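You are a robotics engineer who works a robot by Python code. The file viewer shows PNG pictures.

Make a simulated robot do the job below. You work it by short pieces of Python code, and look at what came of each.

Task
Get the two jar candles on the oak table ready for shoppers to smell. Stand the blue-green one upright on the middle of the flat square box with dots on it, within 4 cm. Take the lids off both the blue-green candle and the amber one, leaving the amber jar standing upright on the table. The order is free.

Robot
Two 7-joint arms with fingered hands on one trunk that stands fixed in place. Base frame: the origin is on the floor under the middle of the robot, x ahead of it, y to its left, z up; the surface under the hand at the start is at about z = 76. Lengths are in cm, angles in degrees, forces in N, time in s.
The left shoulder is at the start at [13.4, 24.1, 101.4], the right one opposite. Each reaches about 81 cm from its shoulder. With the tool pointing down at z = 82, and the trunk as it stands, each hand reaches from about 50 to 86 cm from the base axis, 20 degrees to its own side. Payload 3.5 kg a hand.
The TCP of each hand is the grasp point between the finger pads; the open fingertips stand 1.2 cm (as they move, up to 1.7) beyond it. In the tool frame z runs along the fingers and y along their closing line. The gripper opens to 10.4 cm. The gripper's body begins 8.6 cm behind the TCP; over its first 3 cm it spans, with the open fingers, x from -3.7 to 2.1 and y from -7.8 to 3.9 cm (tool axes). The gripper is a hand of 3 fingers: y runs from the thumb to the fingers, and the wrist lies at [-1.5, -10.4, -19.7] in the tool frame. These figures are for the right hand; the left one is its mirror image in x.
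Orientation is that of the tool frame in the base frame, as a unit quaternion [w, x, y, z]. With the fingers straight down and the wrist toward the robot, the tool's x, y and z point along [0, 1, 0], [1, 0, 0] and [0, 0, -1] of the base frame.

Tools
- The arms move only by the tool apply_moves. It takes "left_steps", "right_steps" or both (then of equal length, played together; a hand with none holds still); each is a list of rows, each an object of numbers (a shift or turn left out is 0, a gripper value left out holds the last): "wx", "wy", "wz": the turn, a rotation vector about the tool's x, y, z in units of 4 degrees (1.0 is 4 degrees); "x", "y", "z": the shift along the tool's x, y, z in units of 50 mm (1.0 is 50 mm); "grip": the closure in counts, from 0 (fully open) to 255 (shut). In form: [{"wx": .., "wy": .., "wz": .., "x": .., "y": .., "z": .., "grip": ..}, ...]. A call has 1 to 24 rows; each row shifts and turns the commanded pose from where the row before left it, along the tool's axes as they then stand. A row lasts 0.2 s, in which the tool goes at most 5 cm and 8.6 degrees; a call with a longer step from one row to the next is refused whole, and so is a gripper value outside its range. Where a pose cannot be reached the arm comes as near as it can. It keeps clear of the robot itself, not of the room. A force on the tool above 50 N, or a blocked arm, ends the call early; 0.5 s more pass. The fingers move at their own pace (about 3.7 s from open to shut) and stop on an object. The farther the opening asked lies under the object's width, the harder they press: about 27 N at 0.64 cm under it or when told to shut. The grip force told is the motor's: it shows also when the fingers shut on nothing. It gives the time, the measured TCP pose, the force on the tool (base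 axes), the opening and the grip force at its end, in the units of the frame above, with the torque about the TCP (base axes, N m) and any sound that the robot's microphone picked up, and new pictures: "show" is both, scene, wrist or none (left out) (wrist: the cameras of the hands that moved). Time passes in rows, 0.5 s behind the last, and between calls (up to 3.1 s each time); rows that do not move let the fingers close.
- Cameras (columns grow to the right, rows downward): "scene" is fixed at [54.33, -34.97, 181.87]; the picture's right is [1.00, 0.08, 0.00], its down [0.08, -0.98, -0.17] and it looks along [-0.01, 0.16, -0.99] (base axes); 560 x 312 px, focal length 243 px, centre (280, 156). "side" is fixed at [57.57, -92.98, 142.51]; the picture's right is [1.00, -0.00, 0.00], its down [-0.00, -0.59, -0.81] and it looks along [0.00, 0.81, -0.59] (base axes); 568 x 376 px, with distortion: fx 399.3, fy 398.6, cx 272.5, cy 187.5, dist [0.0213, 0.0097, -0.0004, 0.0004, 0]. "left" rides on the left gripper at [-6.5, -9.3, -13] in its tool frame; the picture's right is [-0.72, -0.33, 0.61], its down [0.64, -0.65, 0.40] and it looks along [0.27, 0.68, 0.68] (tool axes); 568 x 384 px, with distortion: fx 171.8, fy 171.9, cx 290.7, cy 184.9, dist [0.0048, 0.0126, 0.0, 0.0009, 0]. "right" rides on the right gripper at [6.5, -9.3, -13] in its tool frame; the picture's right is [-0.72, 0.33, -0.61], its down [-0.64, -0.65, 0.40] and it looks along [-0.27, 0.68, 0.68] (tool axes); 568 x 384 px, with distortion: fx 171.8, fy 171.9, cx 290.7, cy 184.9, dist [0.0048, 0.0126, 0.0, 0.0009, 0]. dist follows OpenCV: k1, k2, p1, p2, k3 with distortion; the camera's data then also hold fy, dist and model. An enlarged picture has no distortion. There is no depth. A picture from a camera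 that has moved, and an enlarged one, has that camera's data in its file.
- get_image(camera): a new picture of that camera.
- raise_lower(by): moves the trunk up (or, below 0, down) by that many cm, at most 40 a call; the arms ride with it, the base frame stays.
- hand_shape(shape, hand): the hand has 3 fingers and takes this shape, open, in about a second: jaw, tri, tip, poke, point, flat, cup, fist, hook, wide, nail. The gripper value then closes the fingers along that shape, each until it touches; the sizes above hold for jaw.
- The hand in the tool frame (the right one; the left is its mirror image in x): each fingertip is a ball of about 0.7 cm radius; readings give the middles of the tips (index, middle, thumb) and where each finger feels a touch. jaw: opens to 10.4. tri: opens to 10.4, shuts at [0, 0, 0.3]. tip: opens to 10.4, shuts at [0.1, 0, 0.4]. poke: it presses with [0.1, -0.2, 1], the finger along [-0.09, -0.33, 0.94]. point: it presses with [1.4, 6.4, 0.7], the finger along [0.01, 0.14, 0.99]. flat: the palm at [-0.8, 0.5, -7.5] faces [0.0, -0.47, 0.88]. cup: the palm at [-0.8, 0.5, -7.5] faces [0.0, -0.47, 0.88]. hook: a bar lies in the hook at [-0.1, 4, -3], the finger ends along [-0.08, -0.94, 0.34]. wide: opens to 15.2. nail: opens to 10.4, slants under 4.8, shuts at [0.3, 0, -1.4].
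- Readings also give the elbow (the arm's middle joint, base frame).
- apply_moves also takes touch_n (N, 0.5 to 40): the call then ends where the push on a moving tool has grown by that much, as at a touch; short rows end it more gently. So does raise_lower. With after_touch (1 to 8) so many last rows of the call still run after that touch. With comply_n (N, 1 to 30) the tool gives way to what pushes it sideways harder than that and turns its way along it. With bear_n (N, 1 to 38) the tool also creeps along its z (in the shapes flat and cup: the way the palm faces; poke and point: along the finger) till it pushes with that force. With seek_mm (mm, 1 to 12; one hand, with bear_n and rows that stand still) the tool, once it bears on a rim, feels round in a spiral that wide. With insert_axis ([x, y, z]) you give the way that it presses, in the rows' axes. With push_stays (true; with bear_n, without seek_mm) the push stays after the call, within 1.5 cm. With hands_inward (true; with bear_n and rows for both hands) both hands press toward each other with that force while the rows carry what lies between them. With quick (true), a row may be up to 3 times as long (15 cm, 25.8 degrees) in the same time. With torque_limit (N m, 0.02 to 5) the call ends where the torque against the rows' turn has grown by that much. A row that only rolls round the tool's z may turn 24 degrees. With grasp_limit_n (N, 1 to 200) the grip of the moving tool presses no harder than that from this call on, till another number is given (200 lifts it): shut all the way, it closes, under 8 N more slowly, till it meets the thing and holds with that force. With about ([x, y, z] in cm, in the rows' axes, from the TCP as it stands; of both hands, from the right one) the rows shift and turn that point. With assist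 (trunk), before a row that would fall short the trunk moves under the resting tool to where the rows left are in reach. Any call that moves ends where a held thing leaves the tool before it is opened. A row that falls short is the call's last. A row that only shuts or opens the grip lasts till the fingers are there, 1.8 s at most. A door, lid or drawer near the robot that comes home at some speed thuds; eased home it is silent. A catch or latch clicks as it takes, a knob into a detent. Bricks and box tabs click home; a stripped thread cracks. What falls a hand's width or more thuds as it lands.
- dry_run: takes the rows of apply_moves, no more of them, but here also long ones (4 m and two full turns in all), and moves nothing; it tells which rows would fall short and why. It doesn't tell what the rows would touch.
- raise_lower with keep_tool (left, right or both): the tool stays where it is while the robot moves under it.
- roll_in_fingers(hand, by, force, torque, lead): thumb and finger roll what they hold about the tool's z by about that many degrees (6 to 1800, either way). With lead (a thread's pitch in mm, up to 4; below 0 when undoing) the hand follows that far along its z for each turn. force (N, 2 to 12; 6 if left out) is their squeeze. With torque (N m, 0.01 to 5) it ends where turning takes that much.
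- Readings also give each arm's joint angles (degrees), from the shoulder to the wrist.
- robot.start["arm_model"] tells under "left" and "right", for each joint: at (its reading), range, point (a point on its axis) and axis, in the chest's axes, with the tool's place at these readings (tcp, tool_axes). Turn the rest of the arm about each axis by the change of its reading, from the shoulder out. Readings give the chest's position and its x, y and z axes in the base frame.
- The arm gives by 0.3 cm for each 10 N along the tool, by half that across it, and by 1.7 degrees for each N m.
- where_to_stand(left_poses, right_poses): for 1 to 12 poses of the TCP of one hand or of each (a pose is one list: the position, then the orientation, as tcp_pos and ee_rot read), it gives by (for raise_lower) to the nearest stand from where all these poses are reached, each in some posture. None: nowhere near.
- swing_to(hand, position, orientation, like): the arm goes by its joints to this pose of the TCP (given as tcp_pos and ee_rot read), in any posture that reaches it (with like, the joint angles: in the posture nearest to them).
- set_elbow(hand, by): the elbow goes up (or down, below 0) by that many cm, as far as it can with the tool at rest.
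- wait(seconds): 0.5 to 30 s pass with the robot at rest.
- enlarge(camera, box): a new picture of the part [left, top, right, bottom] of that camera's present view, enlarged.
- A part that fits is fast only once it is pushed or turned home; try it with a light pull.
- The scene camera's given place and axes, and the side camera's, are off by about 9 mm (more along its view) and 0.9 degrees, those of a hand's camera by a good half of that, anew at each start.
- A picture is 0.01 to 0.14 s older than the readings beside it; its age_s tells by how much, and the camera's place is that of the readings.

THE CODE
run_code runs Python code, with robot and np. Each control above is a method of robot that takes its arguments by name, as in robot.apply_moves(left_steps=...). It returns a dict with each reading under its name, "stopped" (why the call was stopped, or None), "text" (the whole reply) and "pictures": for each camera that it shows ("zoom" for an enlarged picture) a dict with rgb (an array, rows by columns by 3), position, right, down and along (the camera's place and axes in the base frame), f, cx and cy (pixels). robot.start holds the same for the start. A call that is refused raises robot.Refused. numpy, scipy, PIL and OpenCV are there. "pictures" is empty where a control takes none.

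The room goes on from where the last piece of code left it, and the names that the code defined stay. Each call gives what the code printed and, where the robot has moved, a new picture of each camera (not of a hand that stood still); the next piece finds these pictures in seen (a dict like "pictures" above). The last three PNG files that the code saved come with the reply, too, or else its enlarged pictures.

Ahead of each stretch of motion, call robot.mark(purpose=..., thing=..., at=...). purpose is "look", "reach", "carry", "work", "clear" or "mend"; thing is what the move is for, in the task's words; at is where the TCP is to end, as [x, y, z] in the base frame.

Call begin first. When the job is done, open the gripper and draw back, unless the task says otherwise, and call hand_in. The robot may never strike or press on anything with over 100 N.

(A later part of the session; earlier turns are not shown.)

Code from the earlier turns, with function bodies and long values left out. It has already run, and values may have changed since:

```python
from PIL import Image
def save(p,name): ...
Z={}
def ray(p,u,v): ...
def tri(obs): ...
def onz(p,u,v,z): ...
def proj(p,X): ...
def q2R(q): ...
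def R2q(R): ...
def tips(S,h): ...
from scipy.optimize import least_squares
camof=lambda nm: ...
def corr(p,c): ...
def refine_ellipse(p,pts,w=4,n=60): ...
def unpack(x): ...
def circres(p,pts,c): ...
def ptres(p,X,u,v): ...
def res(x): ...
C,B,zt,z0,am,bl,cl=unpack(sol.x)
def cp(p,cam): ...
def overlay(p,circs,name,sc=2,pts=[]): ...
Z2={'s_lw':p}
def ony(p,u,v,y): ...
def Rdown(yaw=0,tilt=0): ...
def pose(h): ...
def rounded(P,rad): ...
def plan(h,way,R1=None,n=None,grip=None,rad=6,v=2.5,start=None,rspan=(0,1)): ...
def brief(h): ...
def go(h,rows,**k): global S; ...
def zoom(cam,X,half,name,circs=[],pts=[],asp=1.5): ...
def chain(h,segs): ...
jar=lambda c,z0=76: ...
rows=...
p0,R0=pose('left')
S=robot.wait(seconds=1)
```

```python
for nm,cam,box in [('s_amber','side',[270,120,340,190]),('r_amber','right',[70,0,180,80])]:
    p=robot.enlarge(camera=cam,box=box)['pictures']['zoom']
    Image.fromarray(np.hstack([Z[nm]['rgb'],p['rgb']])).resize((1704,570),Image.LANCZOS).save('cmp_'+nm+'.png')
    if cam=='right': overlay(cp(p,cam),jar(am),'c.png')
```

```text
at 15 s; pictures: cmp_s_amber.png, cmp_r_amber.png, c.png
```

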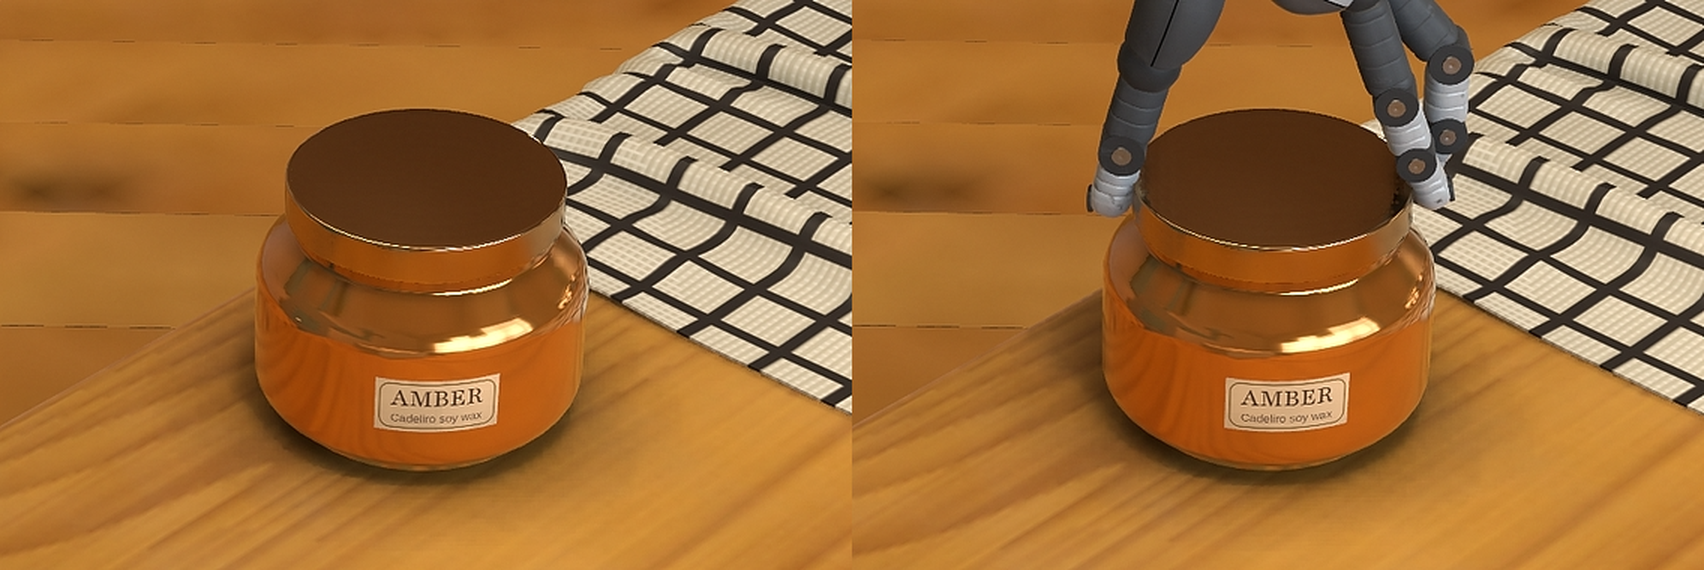

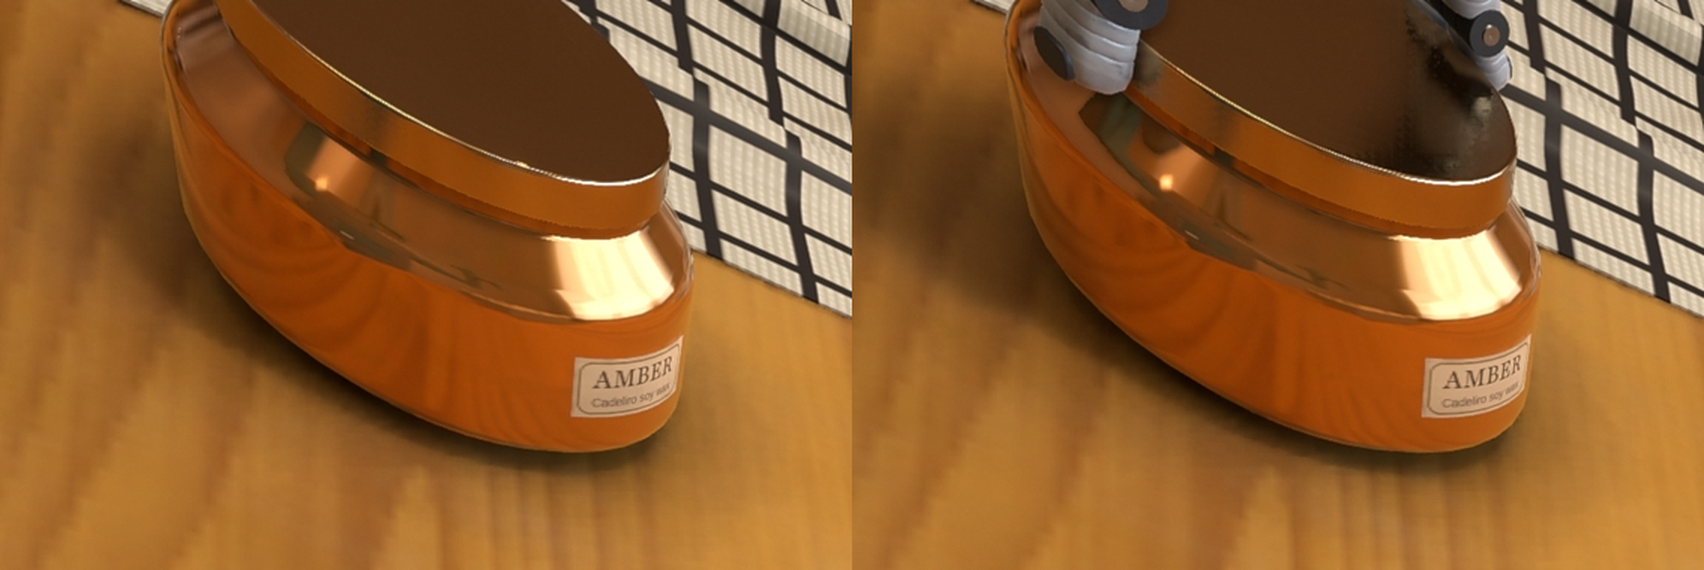

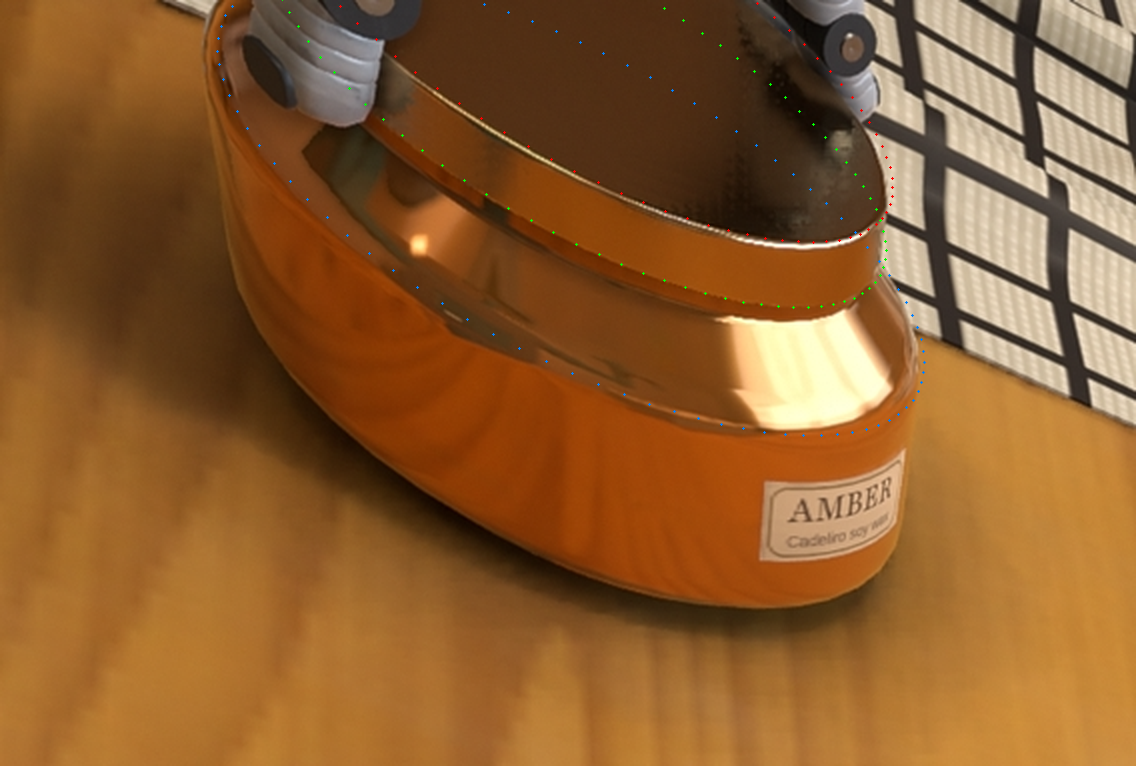

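```python
robot.mark(purpose='mend',thing='lid of the amber candle',at=[66.5,7.95,83.7])
S=robot.apply_moves(left_steps=[dict(grip=68)])
rows=plan('left',[[66.5,7.93,83.75]],Rdown(0,-5),n=3,grip=68)+[dict(grip=255),dict(grip=255)]
go('left',rows,grasp_limit_n=15)
Z2['s7']=zoom('side',[66.5,8,85],8,'a.png',[],tips(S,'left'));print(tips(S,'left'))
```

```text
stopped: None
time: 18.4
left_tcp_pos: [66.34, 7.83, 83.61]
left_ee_rot: [0.031, 0.705, 0.708, 0.03]
left_contact_force: [-3.3, 1.3, 1.1]
left_mean force: [-2.1, 0.18, 1.51]
left_wrist_torque: [-0.04, -0.05, -0.03]
left_grip_width: 9.52
left_finger_force: 15.1
left_shape: wide
left_fingertips: [[-0.62, 5.98, 0.23], [1.07, 5.26, 0.41], [-0.03, -6.04, 0.18]]
left_touch: [[-0.81, 4.99, -1.26], [0.96, 4.95, 0.13], [-0.18, -5.08, -1.99]]
left_joint angles: [104.4, 25.1, -82.5, 95.0, 47.3, -81.1, 70.8]
left_elbow: [41.96, 34.25, 99.72]
left joints allow a turn about the tool's z of: [110.0, -100.0]
chest position: [11.53, -0.09, 102.06]
[[72.32  7.24 83.9 ]
 [71.61  8.92 83.65]
 [60.34  7.77 82.91]]
at 18 s; pictures: scene, left, side, a.png
```

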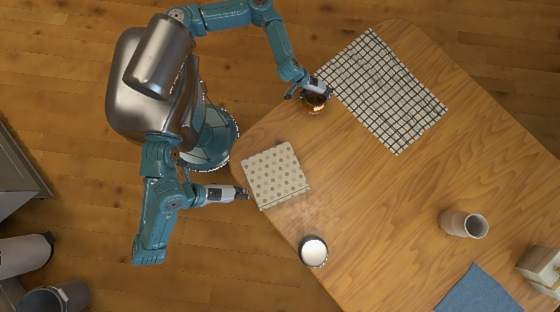

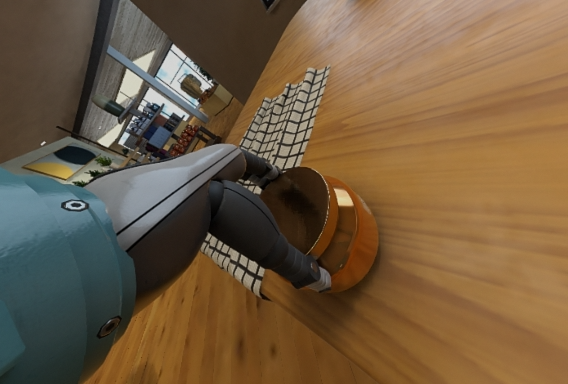

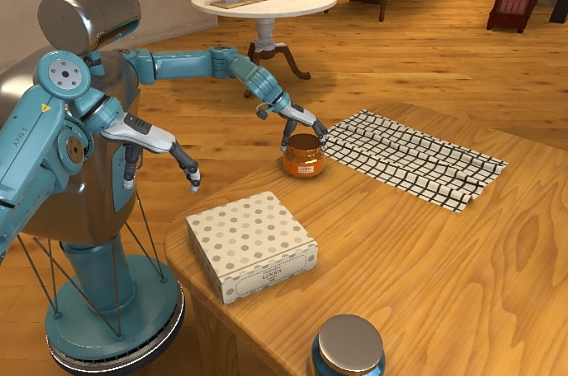

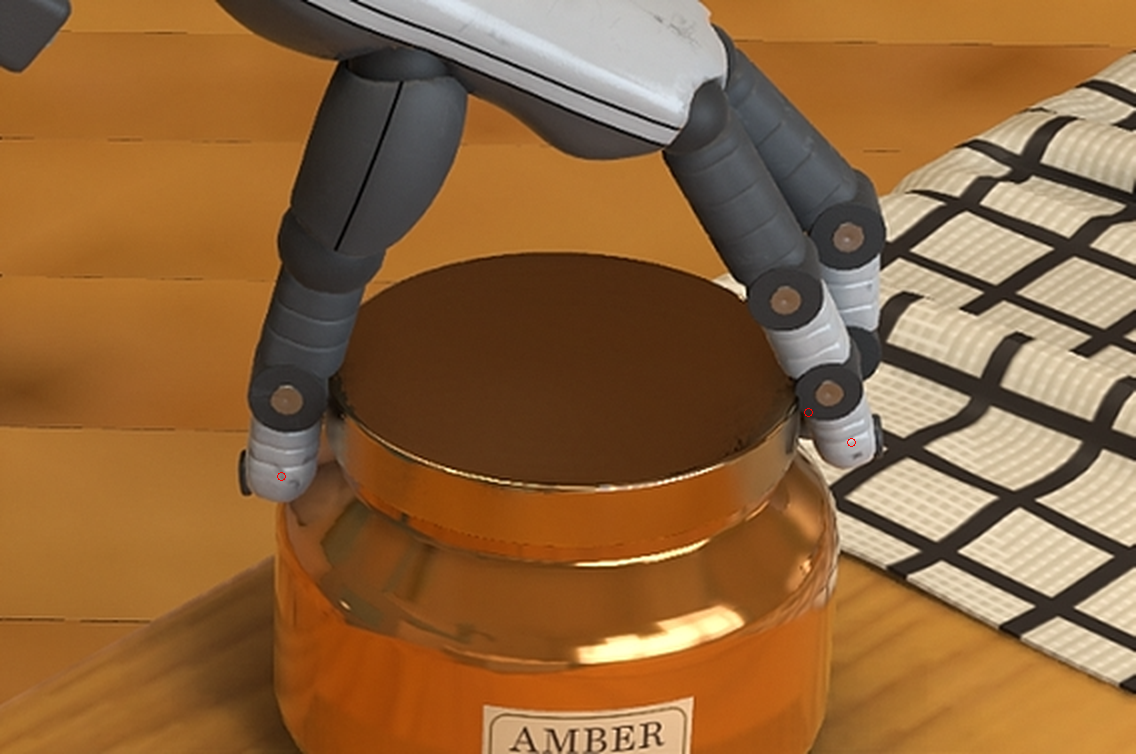

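```python
robot.mark(purpose='work',thing='lid of the amber candle',at=[66.4,7.9,84.7])
def rel(h,d,n=2,**k):
    p0,R0=pose(h);return plan(h,[p0+np.array(d,float)],n=n,**k)
for i in range(2):
    go('left',rel('left',[0,0,.5],2))
    if S['stopped']: break
Z2['s8']=zoom('side',[66.5,8,83],8,'a.png',jar(am),tips(S,'left'));print(tips(S,'left'))
```

```text
stopped: None
time: 19.3
left_tcp_pos: [66.48, 7.84, 84.16]
left_ee_rot: [0.031, 0.704, 0.709, 0.03]
left_contact_force: [-1.7, -0.8, -0.3]
left_wrist_torque: [0.01, -0.02, 0.02]
left_grip_width: 9.54
left_finger_force: 15.6
left_shape: wide
left_fingertips: [[-0.62, 5.98, 0.23], [1.19, 5.26, 0.39], [-0.02, -5.92, 0.17]]
left_touch: [[-0.73, 5.1, -1.27], [1.02, 4.97, -0.04], [-0.19, -4.82, -1.89]]
left_joint angles: [104.9, 24.9, -82.1, 94.7, 47.8, -81.5, 70.3]
left_elbow: [41.97, 34.14, 100.1]
left joints allow a turn about the tool's z of: [110.0, -90.0]
chest position: [11.58, -0.1, 102.05]
heard: pop
stopped: None
time: 20.0
left_tcp_pos: [66.43, 7.81, 84.74]
left_ee_rot: [0.03, 0.704, 0.709, 0.029]
left_contact_force: [1.5, 1.0, 0.0]
left_wrist_torque: [0.05, 0.01, -0.03]
left_grip_width: 9.73
left_finger_force: 14.9
left_shape: wide
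left_fingertips: [[-0.62, 5.98, 0.23], [1.19, 5.26, 0.39], [0.03, -6.03, 0.11]]
left_touch: [[-0.65, 5.12, -1.3], [1.01, 5.07, 0.11], [-0.2, -4.96, -1.83]]
left_joint angles: [105.3, 24.9, -81.7, 94.6, 48.2, -82.0, 70.0]
left_elbow: [42.22, 34.28, 100.14]
left joints allow a turn about the tool's z of: [110.0, -90.0]
chest position: [11.56, -0.1, 102.05]
[[72.41  7.23 85.01]
 [71.7   9.04 84.79]
 [60.43  7.8  84.13]]
at 20 s; pictures: scene, left, side, a.png
```

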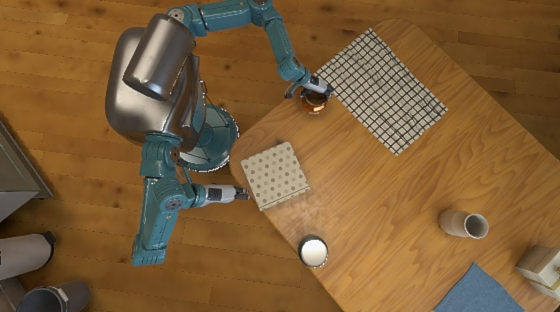

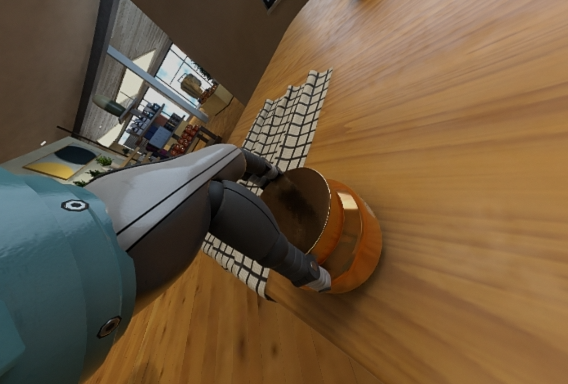

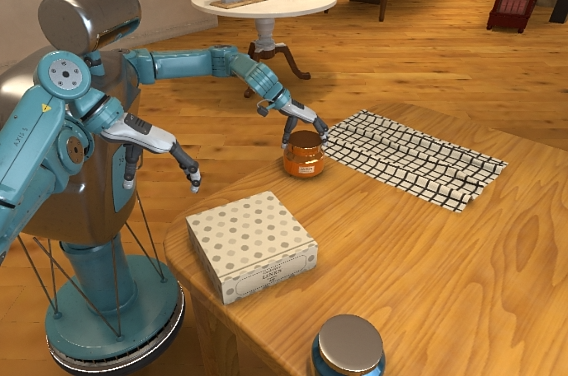

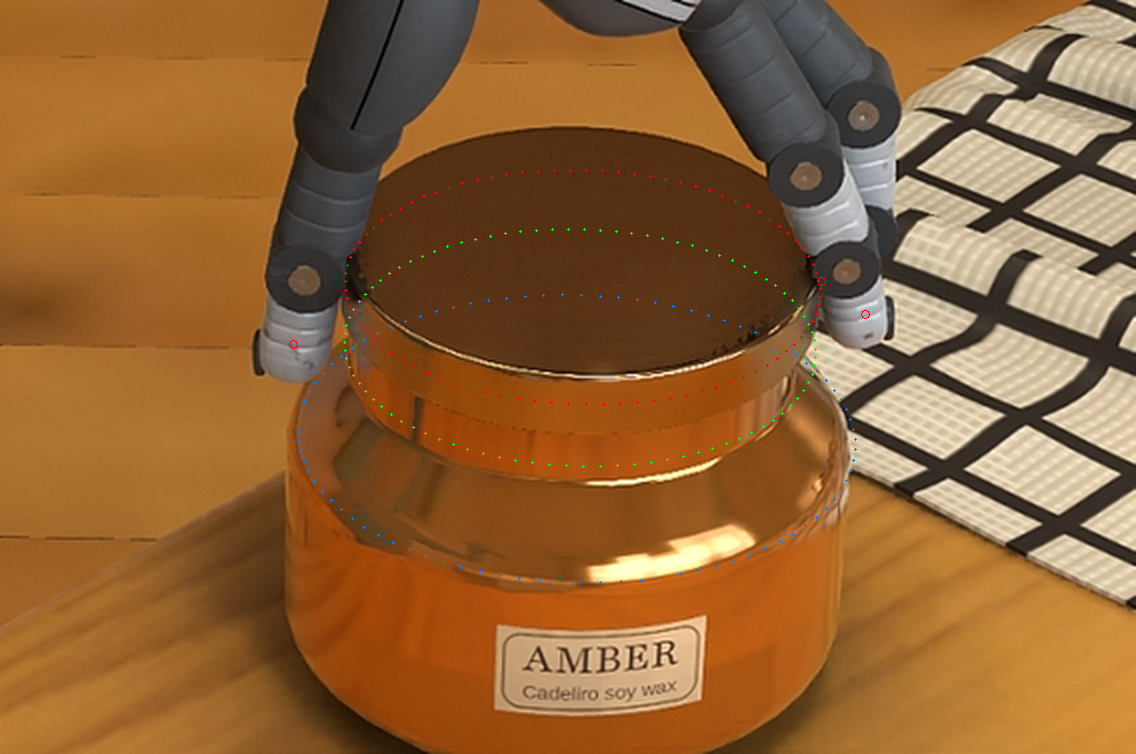

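```python
robot.mark(purpose='carry',thing='lid of the amber candle',at=[72.5,-7,77.1])
p0,R0=pose('left')
rows=plan('left',[[p0[0],p0[1],90.5],[72.5,-7,88],[72.5,-7,78.0]],Rdown(-25,-1),rad=4,v=2.2,rspan=(.15,.8))
t=robot.dry_run(left_steps=rows)['text'];print(len(rows),t)
if t.startswith('every'):
    go('left',rows)
    Z2['s9']=zoom('side',[72.5,-7,79],7,'a.png',[],tips(S,'left'));print(tips(S,'left'))
    Z2['s10']=zoom('side',[66.4,8,82],7,'b.png',[(66.35,8.08,85.2,4.8),(66.35,8.08,83.3,4.8)])
```

```text
19 every row is in reach
left fingertips at the last pose, as now bent (base frame): [[77.6, -10.1, 77.8], [77.8, -8.2, 77.6], [67.1, -4.3, 77.7]]
stopped: None
time: 24.1
left_tcp_pos: [72.46, -6.95, 77.93]
left_ee_rot: [0.009, 0.846, 0.534, 0.005]
left_contact_force: [0.0, -0.4, -0.4]
left_wrist_torque: [0.01, 0.01, 0.03]
left_grip_width: 9.54
left_finger_force: 15.1
left_shape: wide
left_fingertips: [[-0.59, 6.03, 0.14], [1.03, 5.31, 0.54], [-0.03, -5.76, 0.09]]
left_touch: [[-0.6, 5.12, -1.23], [1.02, 5.03, 0.08], [-0.26, -4.93, -1.93]]
left_joint angles: [101.7, -5.5, -83.7, 44.2, 62.3, -55.4, 29.6]
left_elbow: [43.3, 18.18, 97.95]
left joints allow a turn about the tool's z of: [20.0, -40.0]
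chest position: [11.58, -0.1, 102.02]
[[ 77.65 -10.08  77.91]
 [ 77.71  -8.31  77.5 ]
 [ 67.25  -4.5   77.72]]
at 24 s; pictures: scene, left, side, a.png, b.png
```

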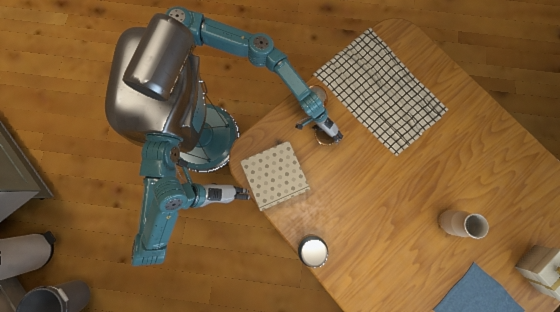

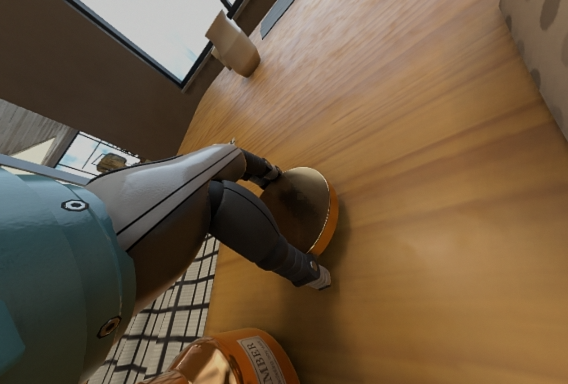

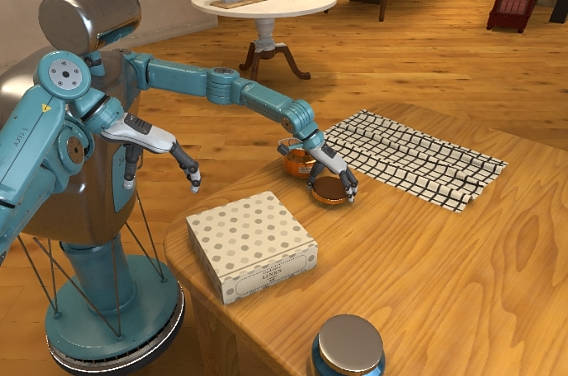

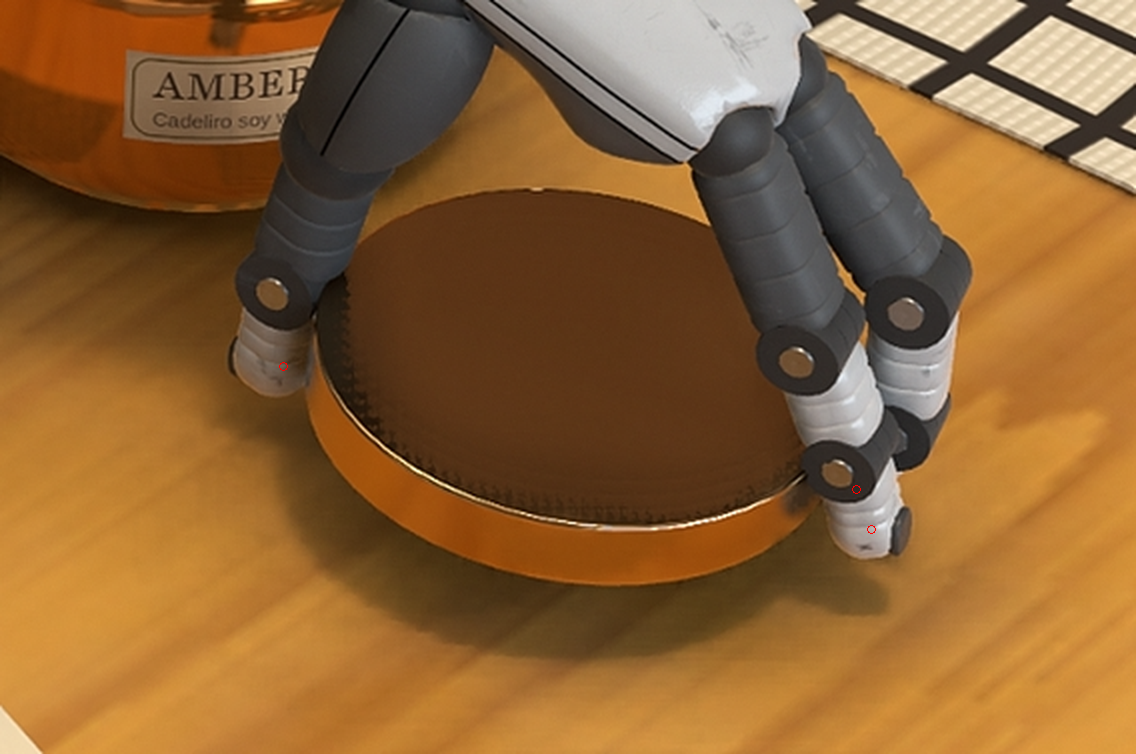

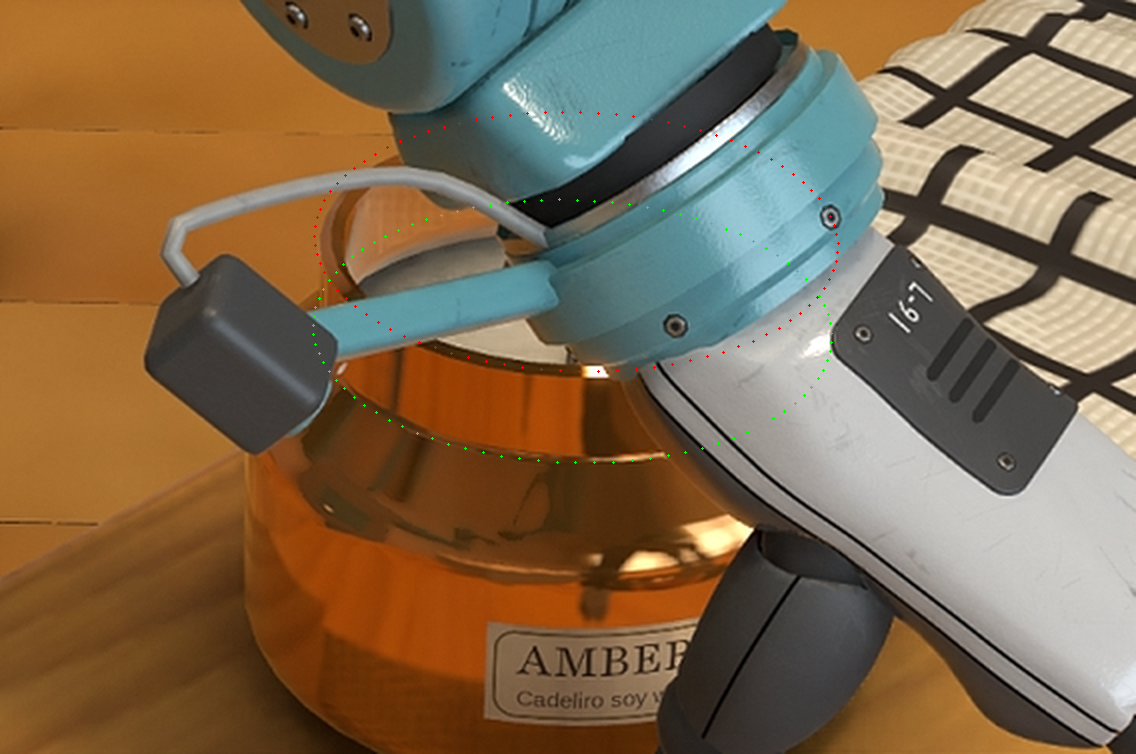

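```python
go('left',rel('left',[0,0,-0.9],4),touch_n=2.5)
robot.mark(purpose='clear',thing='lid of the amber candle',at=[60,12,102])
S=robot.apply_moves(left_steps=[dict(grip=60)]);brief('left')
p0,R0=pose('left')
rows=plan('left',[[p0[0]-.5,p0[1],96],[58,16,103]],Rdown(0),rad=8,v=3.2,rspan=(.2,1))
t=robot.dry_run(left_steps=rows)['text'];print(len(rows),t)
if t.startswith('every') and 'left_touch' not in S:
    go('left',rows)
Z2['s11']=zoom('side',[69,1,80],12,'a.png',[(66.35,8.08,85.2,4.75),(66.35,8.08,83.3,4.75),(72.5,-7,77.46,4.98)])
Z2['c11']=zoom('scene',[69,1,80],16,'b.png',[(66.35,8.08,85.2,4.75),(72.5,-7,77.46,4.98)])
```

```text
stopped: None
time: 25.4
left_tcp_pos: [72.5, -7.03, 77.13]
left_ee_rot: [0.01, 0.845, 0.534, 0.007]
left_contact_force: [-0.9, -0.5, 1.7]
left_wrist_torque: [0.01, -0.1, 0.02]
left_grip_width: 9.54
left_finger_force: 14.8
left_shape: wide
left_fingertips: [[-0.65, 5.88, 0.17], [1.05, 5.26, 0.33], [0.1, -5.87, 0.08]]
left_touch: [[-0.64, 5.08, -1.24], [1.02, 5.14, 0.31], [-0.08, -4.95, -1.94]]
left_joint angles: [100.8, -5.8, -83.9, 43.5, 61.7, -54.4, 29.5]
left_elbow: [42.79, 17.91, 97.49]
left joints allow a turn about the tool's z of: [20.0, -40.0]
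chest position: [11.56, -0.1, 102.03]
stopped: None
time: 26.9
left_tcp_pos: [72.45, -6.96, 76.98]
left_ee_rot: [0.009, 0.845, 0.535, 0.006]
left_contact_force: [-0.8, 0.7, 0.5]
left_mean force: [-0.3, 0.16, 0.78]
left_wrist_torque: [0.0, 0.0, -0.02]
left_grip_width: 11.64
left_finger_force: 0.0
left_shape: wide
left_fingertips: [[-0.7, 6.61, -0.16], [1.13, 6.6, -0.07], [-0.06, -6.73, -0.21]]
left_joint angles: [100.8, -5.9, -83.8, 43.3, 61.8, -54.5, 29.4]
left_elbow: [43.12, 18.29, 97.51]
left joints allow a turn about the tool's z of: [20.0, -40.0]
chest position: [11.58, -0.1, 102.02]
20 every row is in reach
left fingertips at the last pose, as now bent (base frame): [[64.7, 15.3, 103.1], [64.7, 17.0, 103.0], [51.4, 15.9, 103.3]]
stopped: None
time: 31.4
left_tcp_pos: [58.13, 15.95, 103.26]
left_ee_rot: [0.0, 0.708, 0.707, 0.0]
left_contact_force: [-0.7, -0.5, -0.2]
left_wrist_torque: [0.02, -0.04, 0.0]
left_grip_width: 11.49
left_finger_force: 0.1
left_shape: wide
left_fingertips: [[-0.61, 6.51, -0.1], [1.1, 6.62, 0.18], [0.07, -6.57, -0.24]]
left_joint angles: [131.8, 38.6, -77.8, 102.3, 80.1, -95.4, 61.9]
left_elbow: [36.7, 40.88, 111.84]
left joints allow a turn about the tool's z of: [120.0, -110.0]
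chest position: [11.53, -0.05, 101.93]
at 31 s; pictures: scene, left, side, a.png, b.png
```

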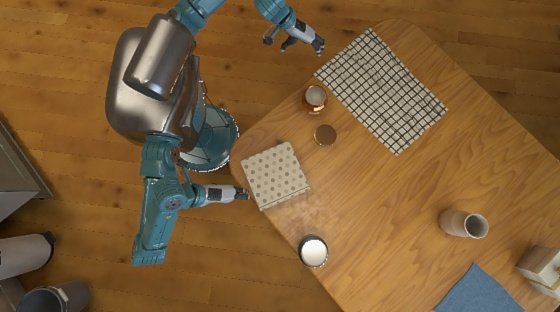

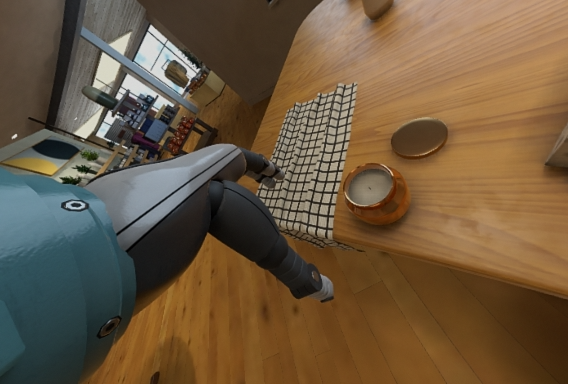

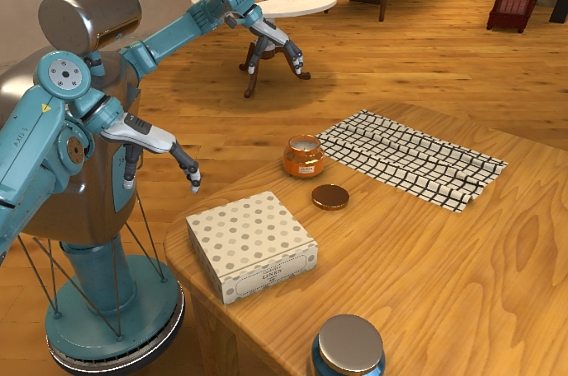

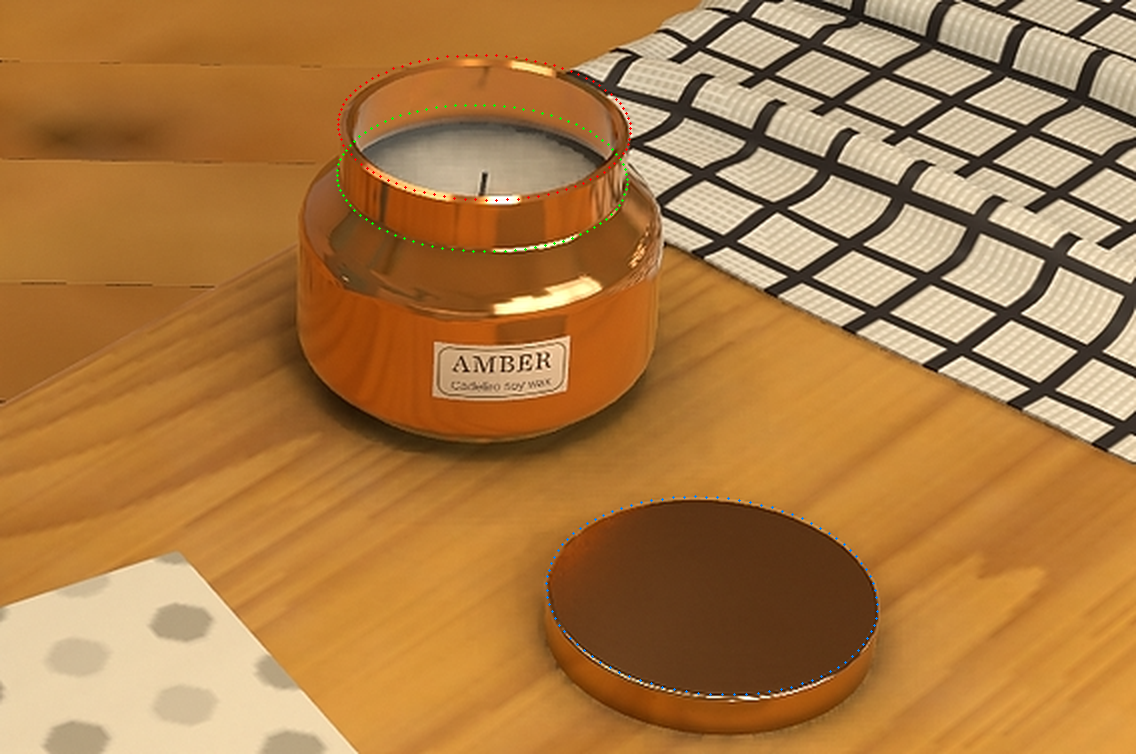

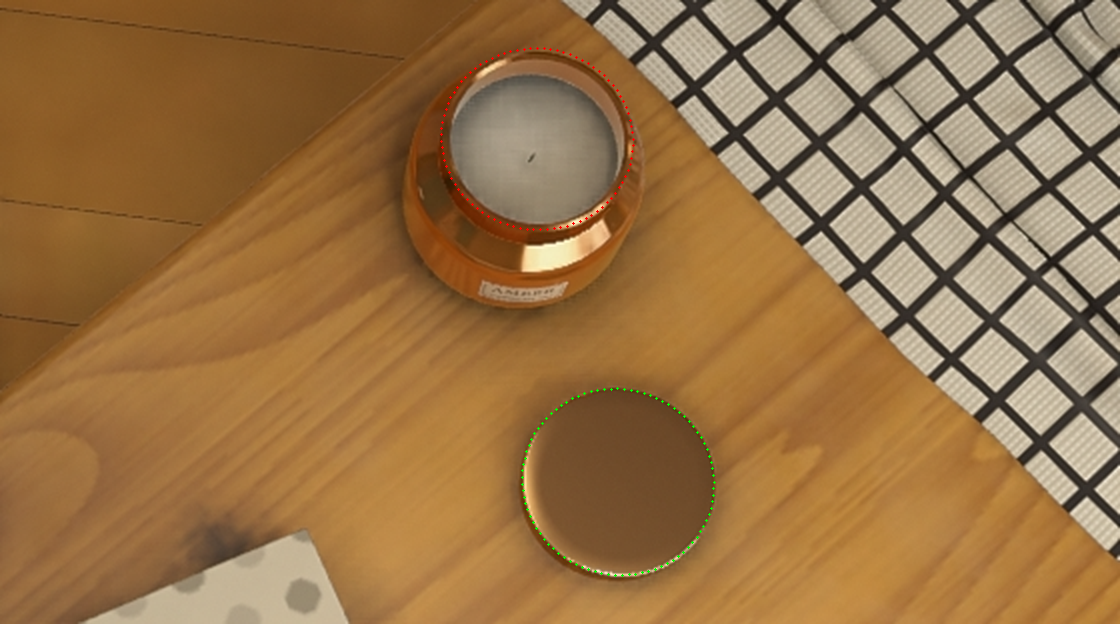

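```python
YB=-8
rows=chain('right',[([[69.25,-55.5,95],[69.25,-55.5,83.6]],Rdown(YB,-5),5),([[69.25,-55.6,90],[74,-41,88],[74,-41,76.8]],Rdown(0,-1),6),([[74,-41,89],[69.25,-55.6,90],[69.25,-55.6,84]],Rdown(YB,-5),5),([[69.25,-55.6,94],[51.8,-26.8,94],[51.8,-26.8,90.5]],Rdown(YB,-5),8)])
t=robot.dry_run(right_steps=rows)['text'];print(t)
if t.startswith('every'):
    robot.mark(purpose='reach',thing='lid of the blue-green candle',at=[69.3,-55.5,83.7])
    S=robot.hand_shape(shape='wide',hand='right')
    go('right',plan('right',[[69.3,-55.5,96],[69.3,-55.5,87.5]],Rdown(YB,-5),grip=55,v=3.2,rad=7))
    Z2['s12']=zoom('side',[69.25,-55.7,88],8,'a.png',jar(bl),tips(S,'right'))
    Z2['r12']=zoom('right',[69.25,-55.7,85],8,'b.png',jar(bl),tips(S,'right'))
    Z2['c12']=zoom('scene',[69.25,-55.7,87],9,'c.png',jar(bl),tips(S,'right'))
```

```text
every row is in reach
right fingertips at the last pose, as now bent (base frame): [[57.6, -26.9, 90.6], [57.5, -28.6, 90.5], [46.0, -25.9, 89.7]]
stopped: None
time: 36.7
right_tcp_pos: [69.36, -55.36, 87.23]
right_ee_rot: [0.032, 0.752, 0.657, 0.028]
right_contact_force: [0.1, -1.1, 0.4]
right_wrist_torque: [0.0, -0.02, 0.0]
right_grip_width: 11.87
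right_finger_force: 0.1
right_shape: wide
right_fingertips: [[0.62, 6.55, -0.17], [-1.09, 6.71, 0.09], [0.02, -6.68, -0.17]]
right_joint angles: [-40.5, 123.3, 41.5, 56.3, 117.6, -39.9, -2.4]
right_elbow: [30.2, -48.24, 108.88]
right joints allow a turn about the tool's z of: [80.0, -30.0]
chest position: [11.53, -0.04, 101.93]
at 37 s; pictures: scene, right, side, a.png, b.png, c.png
```

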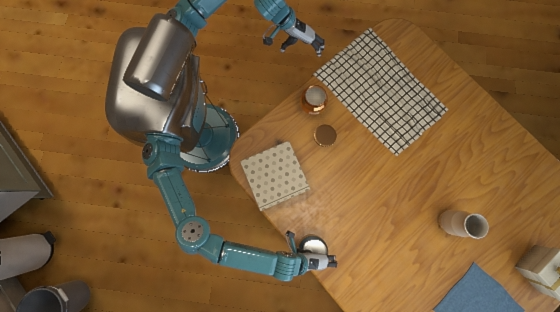

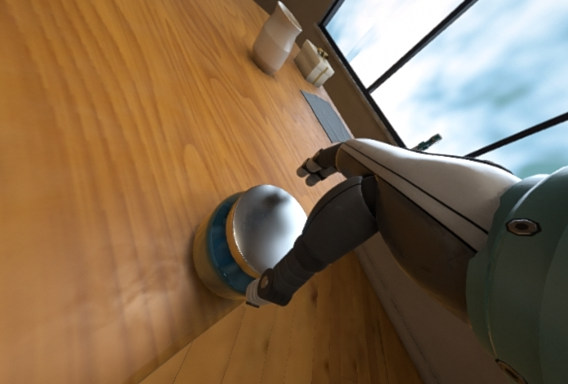

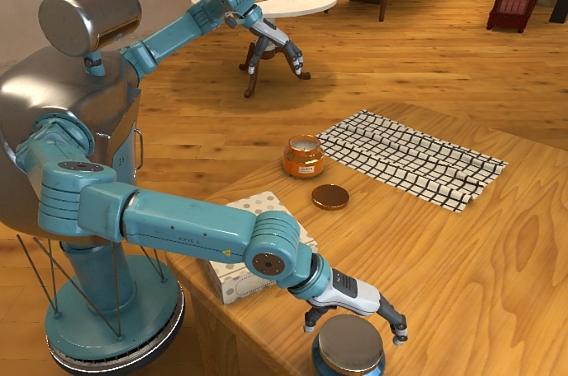

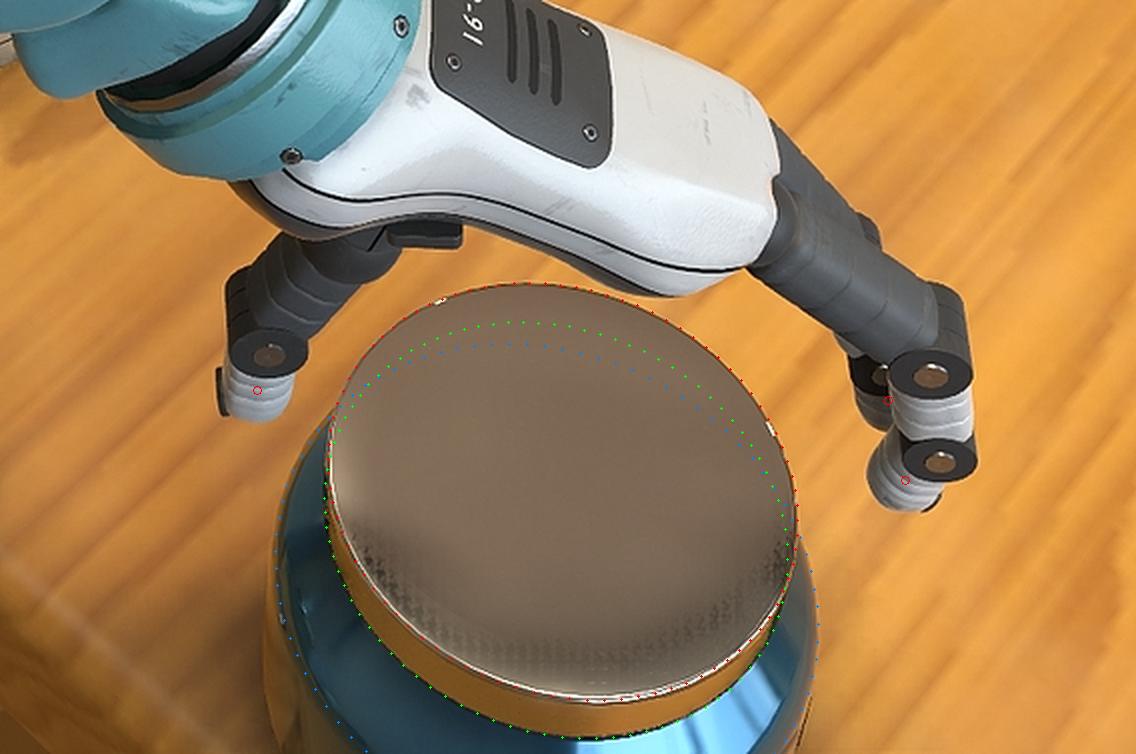

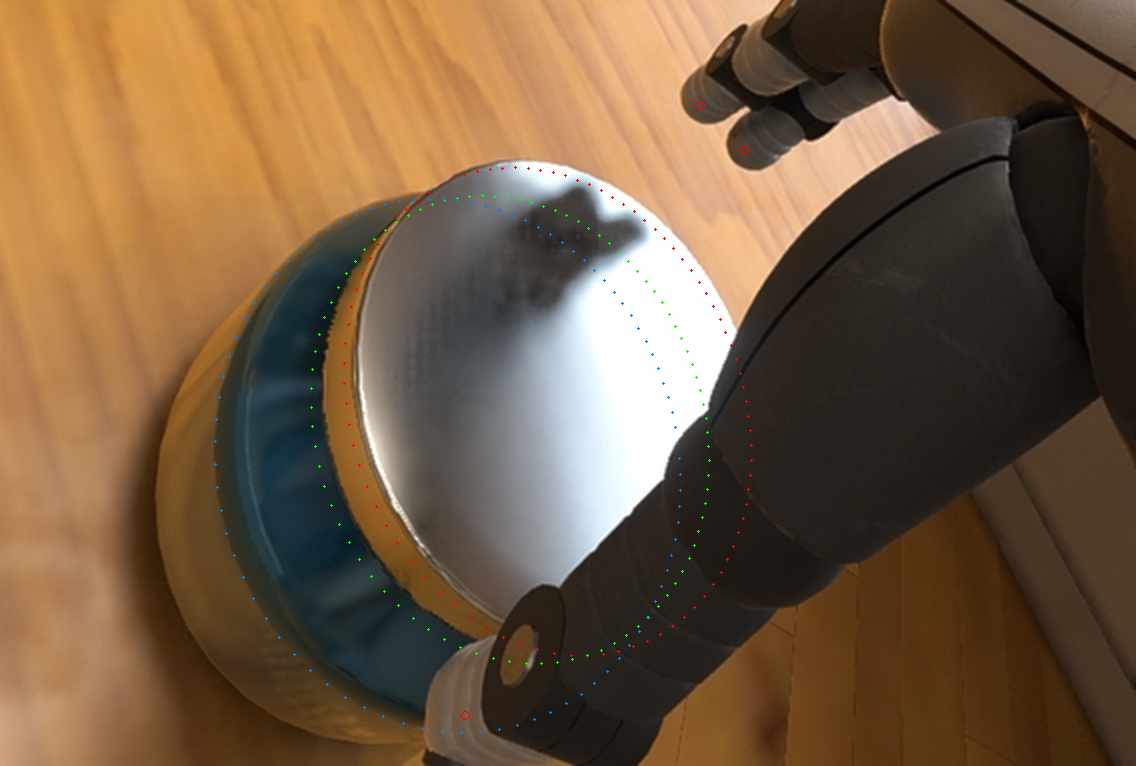

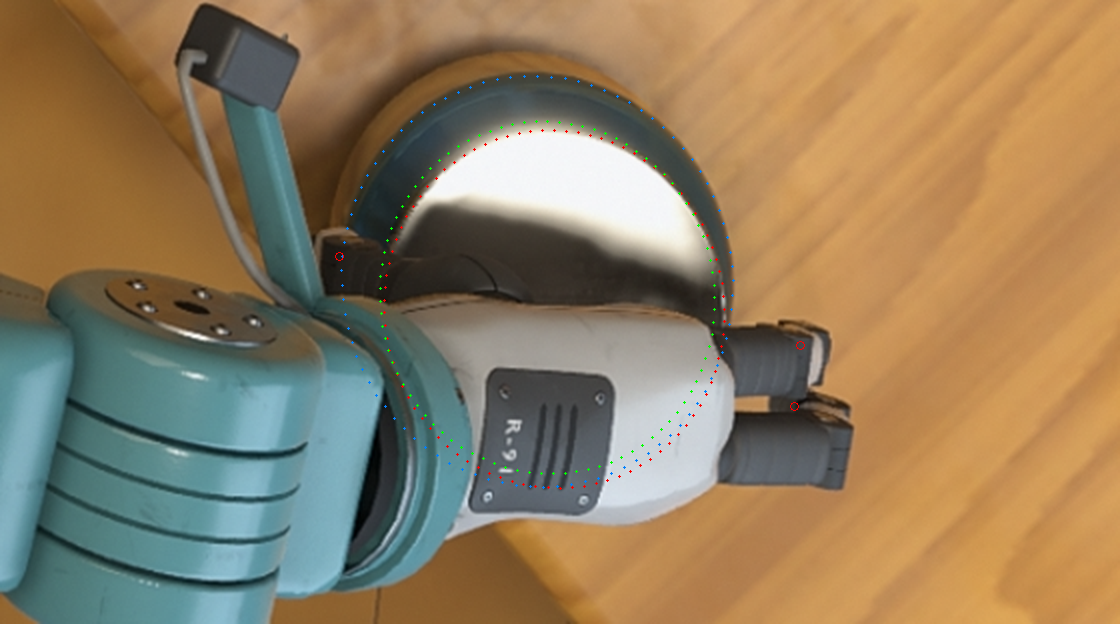

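```python
r=robot.get_image(camera='right');print(r['text']);print(r['pictures']['right']['position'],seen['right']['position'])
p=zoom('right',[69.25,-55.7,85],8,'b.png',jar(bl),tips(S,'right'))
pts=np.array([(520,160),(600,178),(680,245),(730,320),(450,178),(400,218),(365,290),(358,380),(375,470),(420,550),(490,612)])/2
for pp in (Z2['r12'],p):
    print(pp['position'],pp['cx'],pp['cy'])
s=least_squares(lambda c:circres(Z2['r12'],pts,np.r_[c,85.36,4.98]),bl[:2]);print(s.x,s.fun)
s=least_squares(lambda c:circres(Z2['r12'],pts,np.r_[c,4.98]),bl[:3]);print(s.x,s.fun)
```

```text
taken
[ 60.05 -47.68  99.34] [ 60.05 -47.68  99.34]
[ 60.2  -47.66  99.76] 326.2 81.1
[ 60.2  -47.66  99.76] 326.2 81.1
[ 69.54 -55.78] [ 0.03  0.08 -0.03  0.08 -0.01  0.   -0.02 -0.03  0.05  0.06  0.05]
[ 69.45 -55.75  85.48] [ 0.02  0.06 -0.07  0.01 -0.01  0.   -0.02 -0.04  0.02  0.02 -0.  ]
at 37 s; pictures: b.png
```

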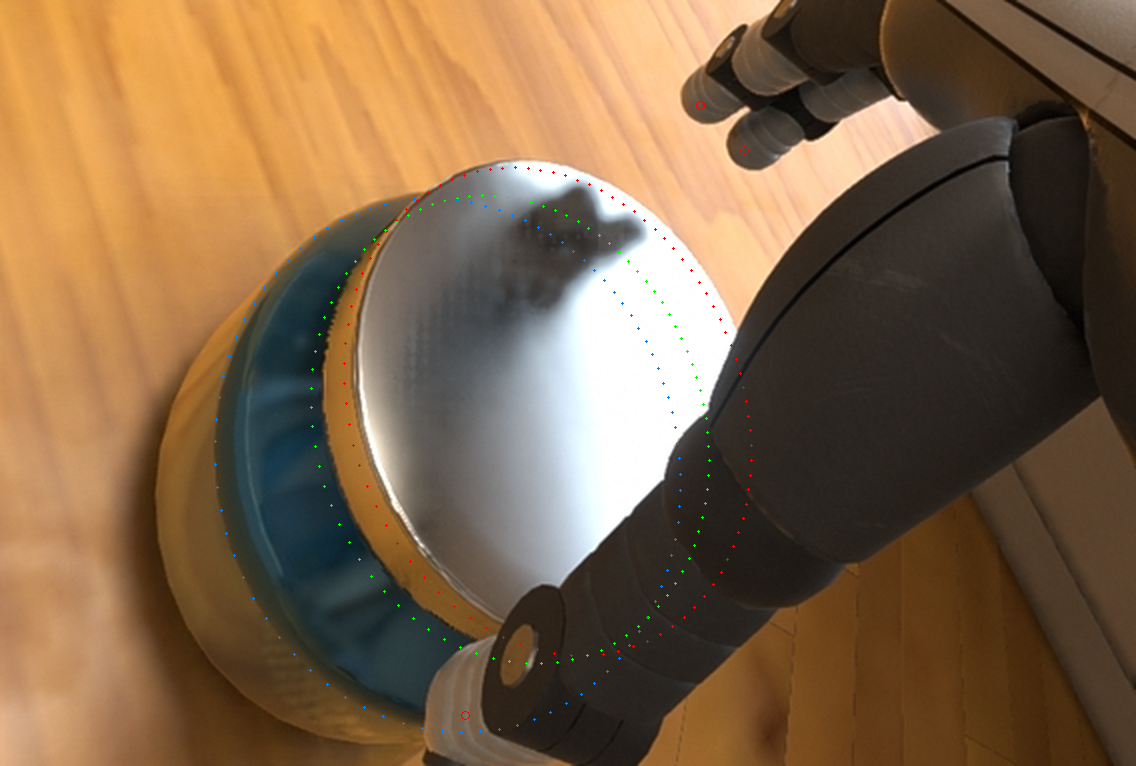

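```python
tgt=np.array([69.42,-55.55,83.65])
go('right',plan('right',[tgt],Rdown(YB,-5),n=4,grip=62))
err=tgt-pose('right')[0];print(err)
if not S['stopped']:
    rows=(rel('right',err,1) if np.abs(err).max()>.2 else [])+[dict(grip=255),dict(grip=255)]
    go('right',rows,grasp_limit_n=15)
print(tips(S,'right'))
def touches(h): 
    p,R=pose(h);return [None if t is None else (p+R@np.array(t)).round(2) for t in S.get(h+'_touch',[])]
print(touches('right'))
Z2['s13']=zoom('side',[69.25,-55.7,87],7,'a.png',jar(bl),tips(S,'right'))
```

```text
stopped: None
time: 37.9
right_tcp_pos: [69.29, -55.6, 83.8]
right_ee_rot: [0.033, 0.755, 0.654, 0.029]
right_contact_force: [0.7, 0.0, 0.5]
right_wrist_torque: [0.01, 0.02, 0.01]
right_grip_width: 11.53
right_finger_force: 0.1
right_shape: wide
right_fingertips: [[0.62, 6.35, -0.04], [-1.12, 6.53, 0.13], [-0.04, -6.34, -0.13]]
right_joint angles: [-44.6, 122.8, 41.4, 56.9, 117.7, -35.3, -1.8]
right_elbow: [30.51, -48.49, 107.28]
right joints allow a turn about the tool's z of: [80.0, -30.0]
chest position: [11.52, -0.04, 101.93]
[ 0.13  0.05 -0.15]
stopped: None
time: 39.4
right_tcp_pos: [69.27, -55.7, 84.04]
right_ee_rot: [0.034, 0.756, 0.653, 0.031]
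right_contact_force: [-3.4, 2.1, 3.3]
right_mean force: [-1.76, 0.39, 1.65]
right_wrist_torque: [0.0, -0.19, -0.04]
right_grip_width: 10.39
right_finger_force: 15.0
right_shape: wide
right_fingertips: [[0.68, 5.81, 0.27], [-1.14, 5.49, 0.48], [-0.03, -5.92, 0.25]]
right_touch: [[0.6, 5.02, -0.81], [-1.07, 5.06, 0.38], [0.14, -4.78, -1.79]]
right_joint angles: [-44.2, 122.6, 41.2, 57.4, 117.4, -35.1, -1.5]
right_elbow: [30.55, -48.52, 107.64]
right joints allow a turn about the tool's z of: [80.0, -30.0]
chest position: [11.56, 0.03, 101.96]
[[ 75.12 -55.87  84.31]
 [ 74.56 -57.63  84.06]
 [ 63.46 -54.87  83.25]]
[array([ 74.23, -55.83,  85.31]), array([ 74.13, -57.5 ,  84.12]), array([ 64.42, -54.85,  85.38])]
at 39 s; pictures: scene, right, side, a.png
```

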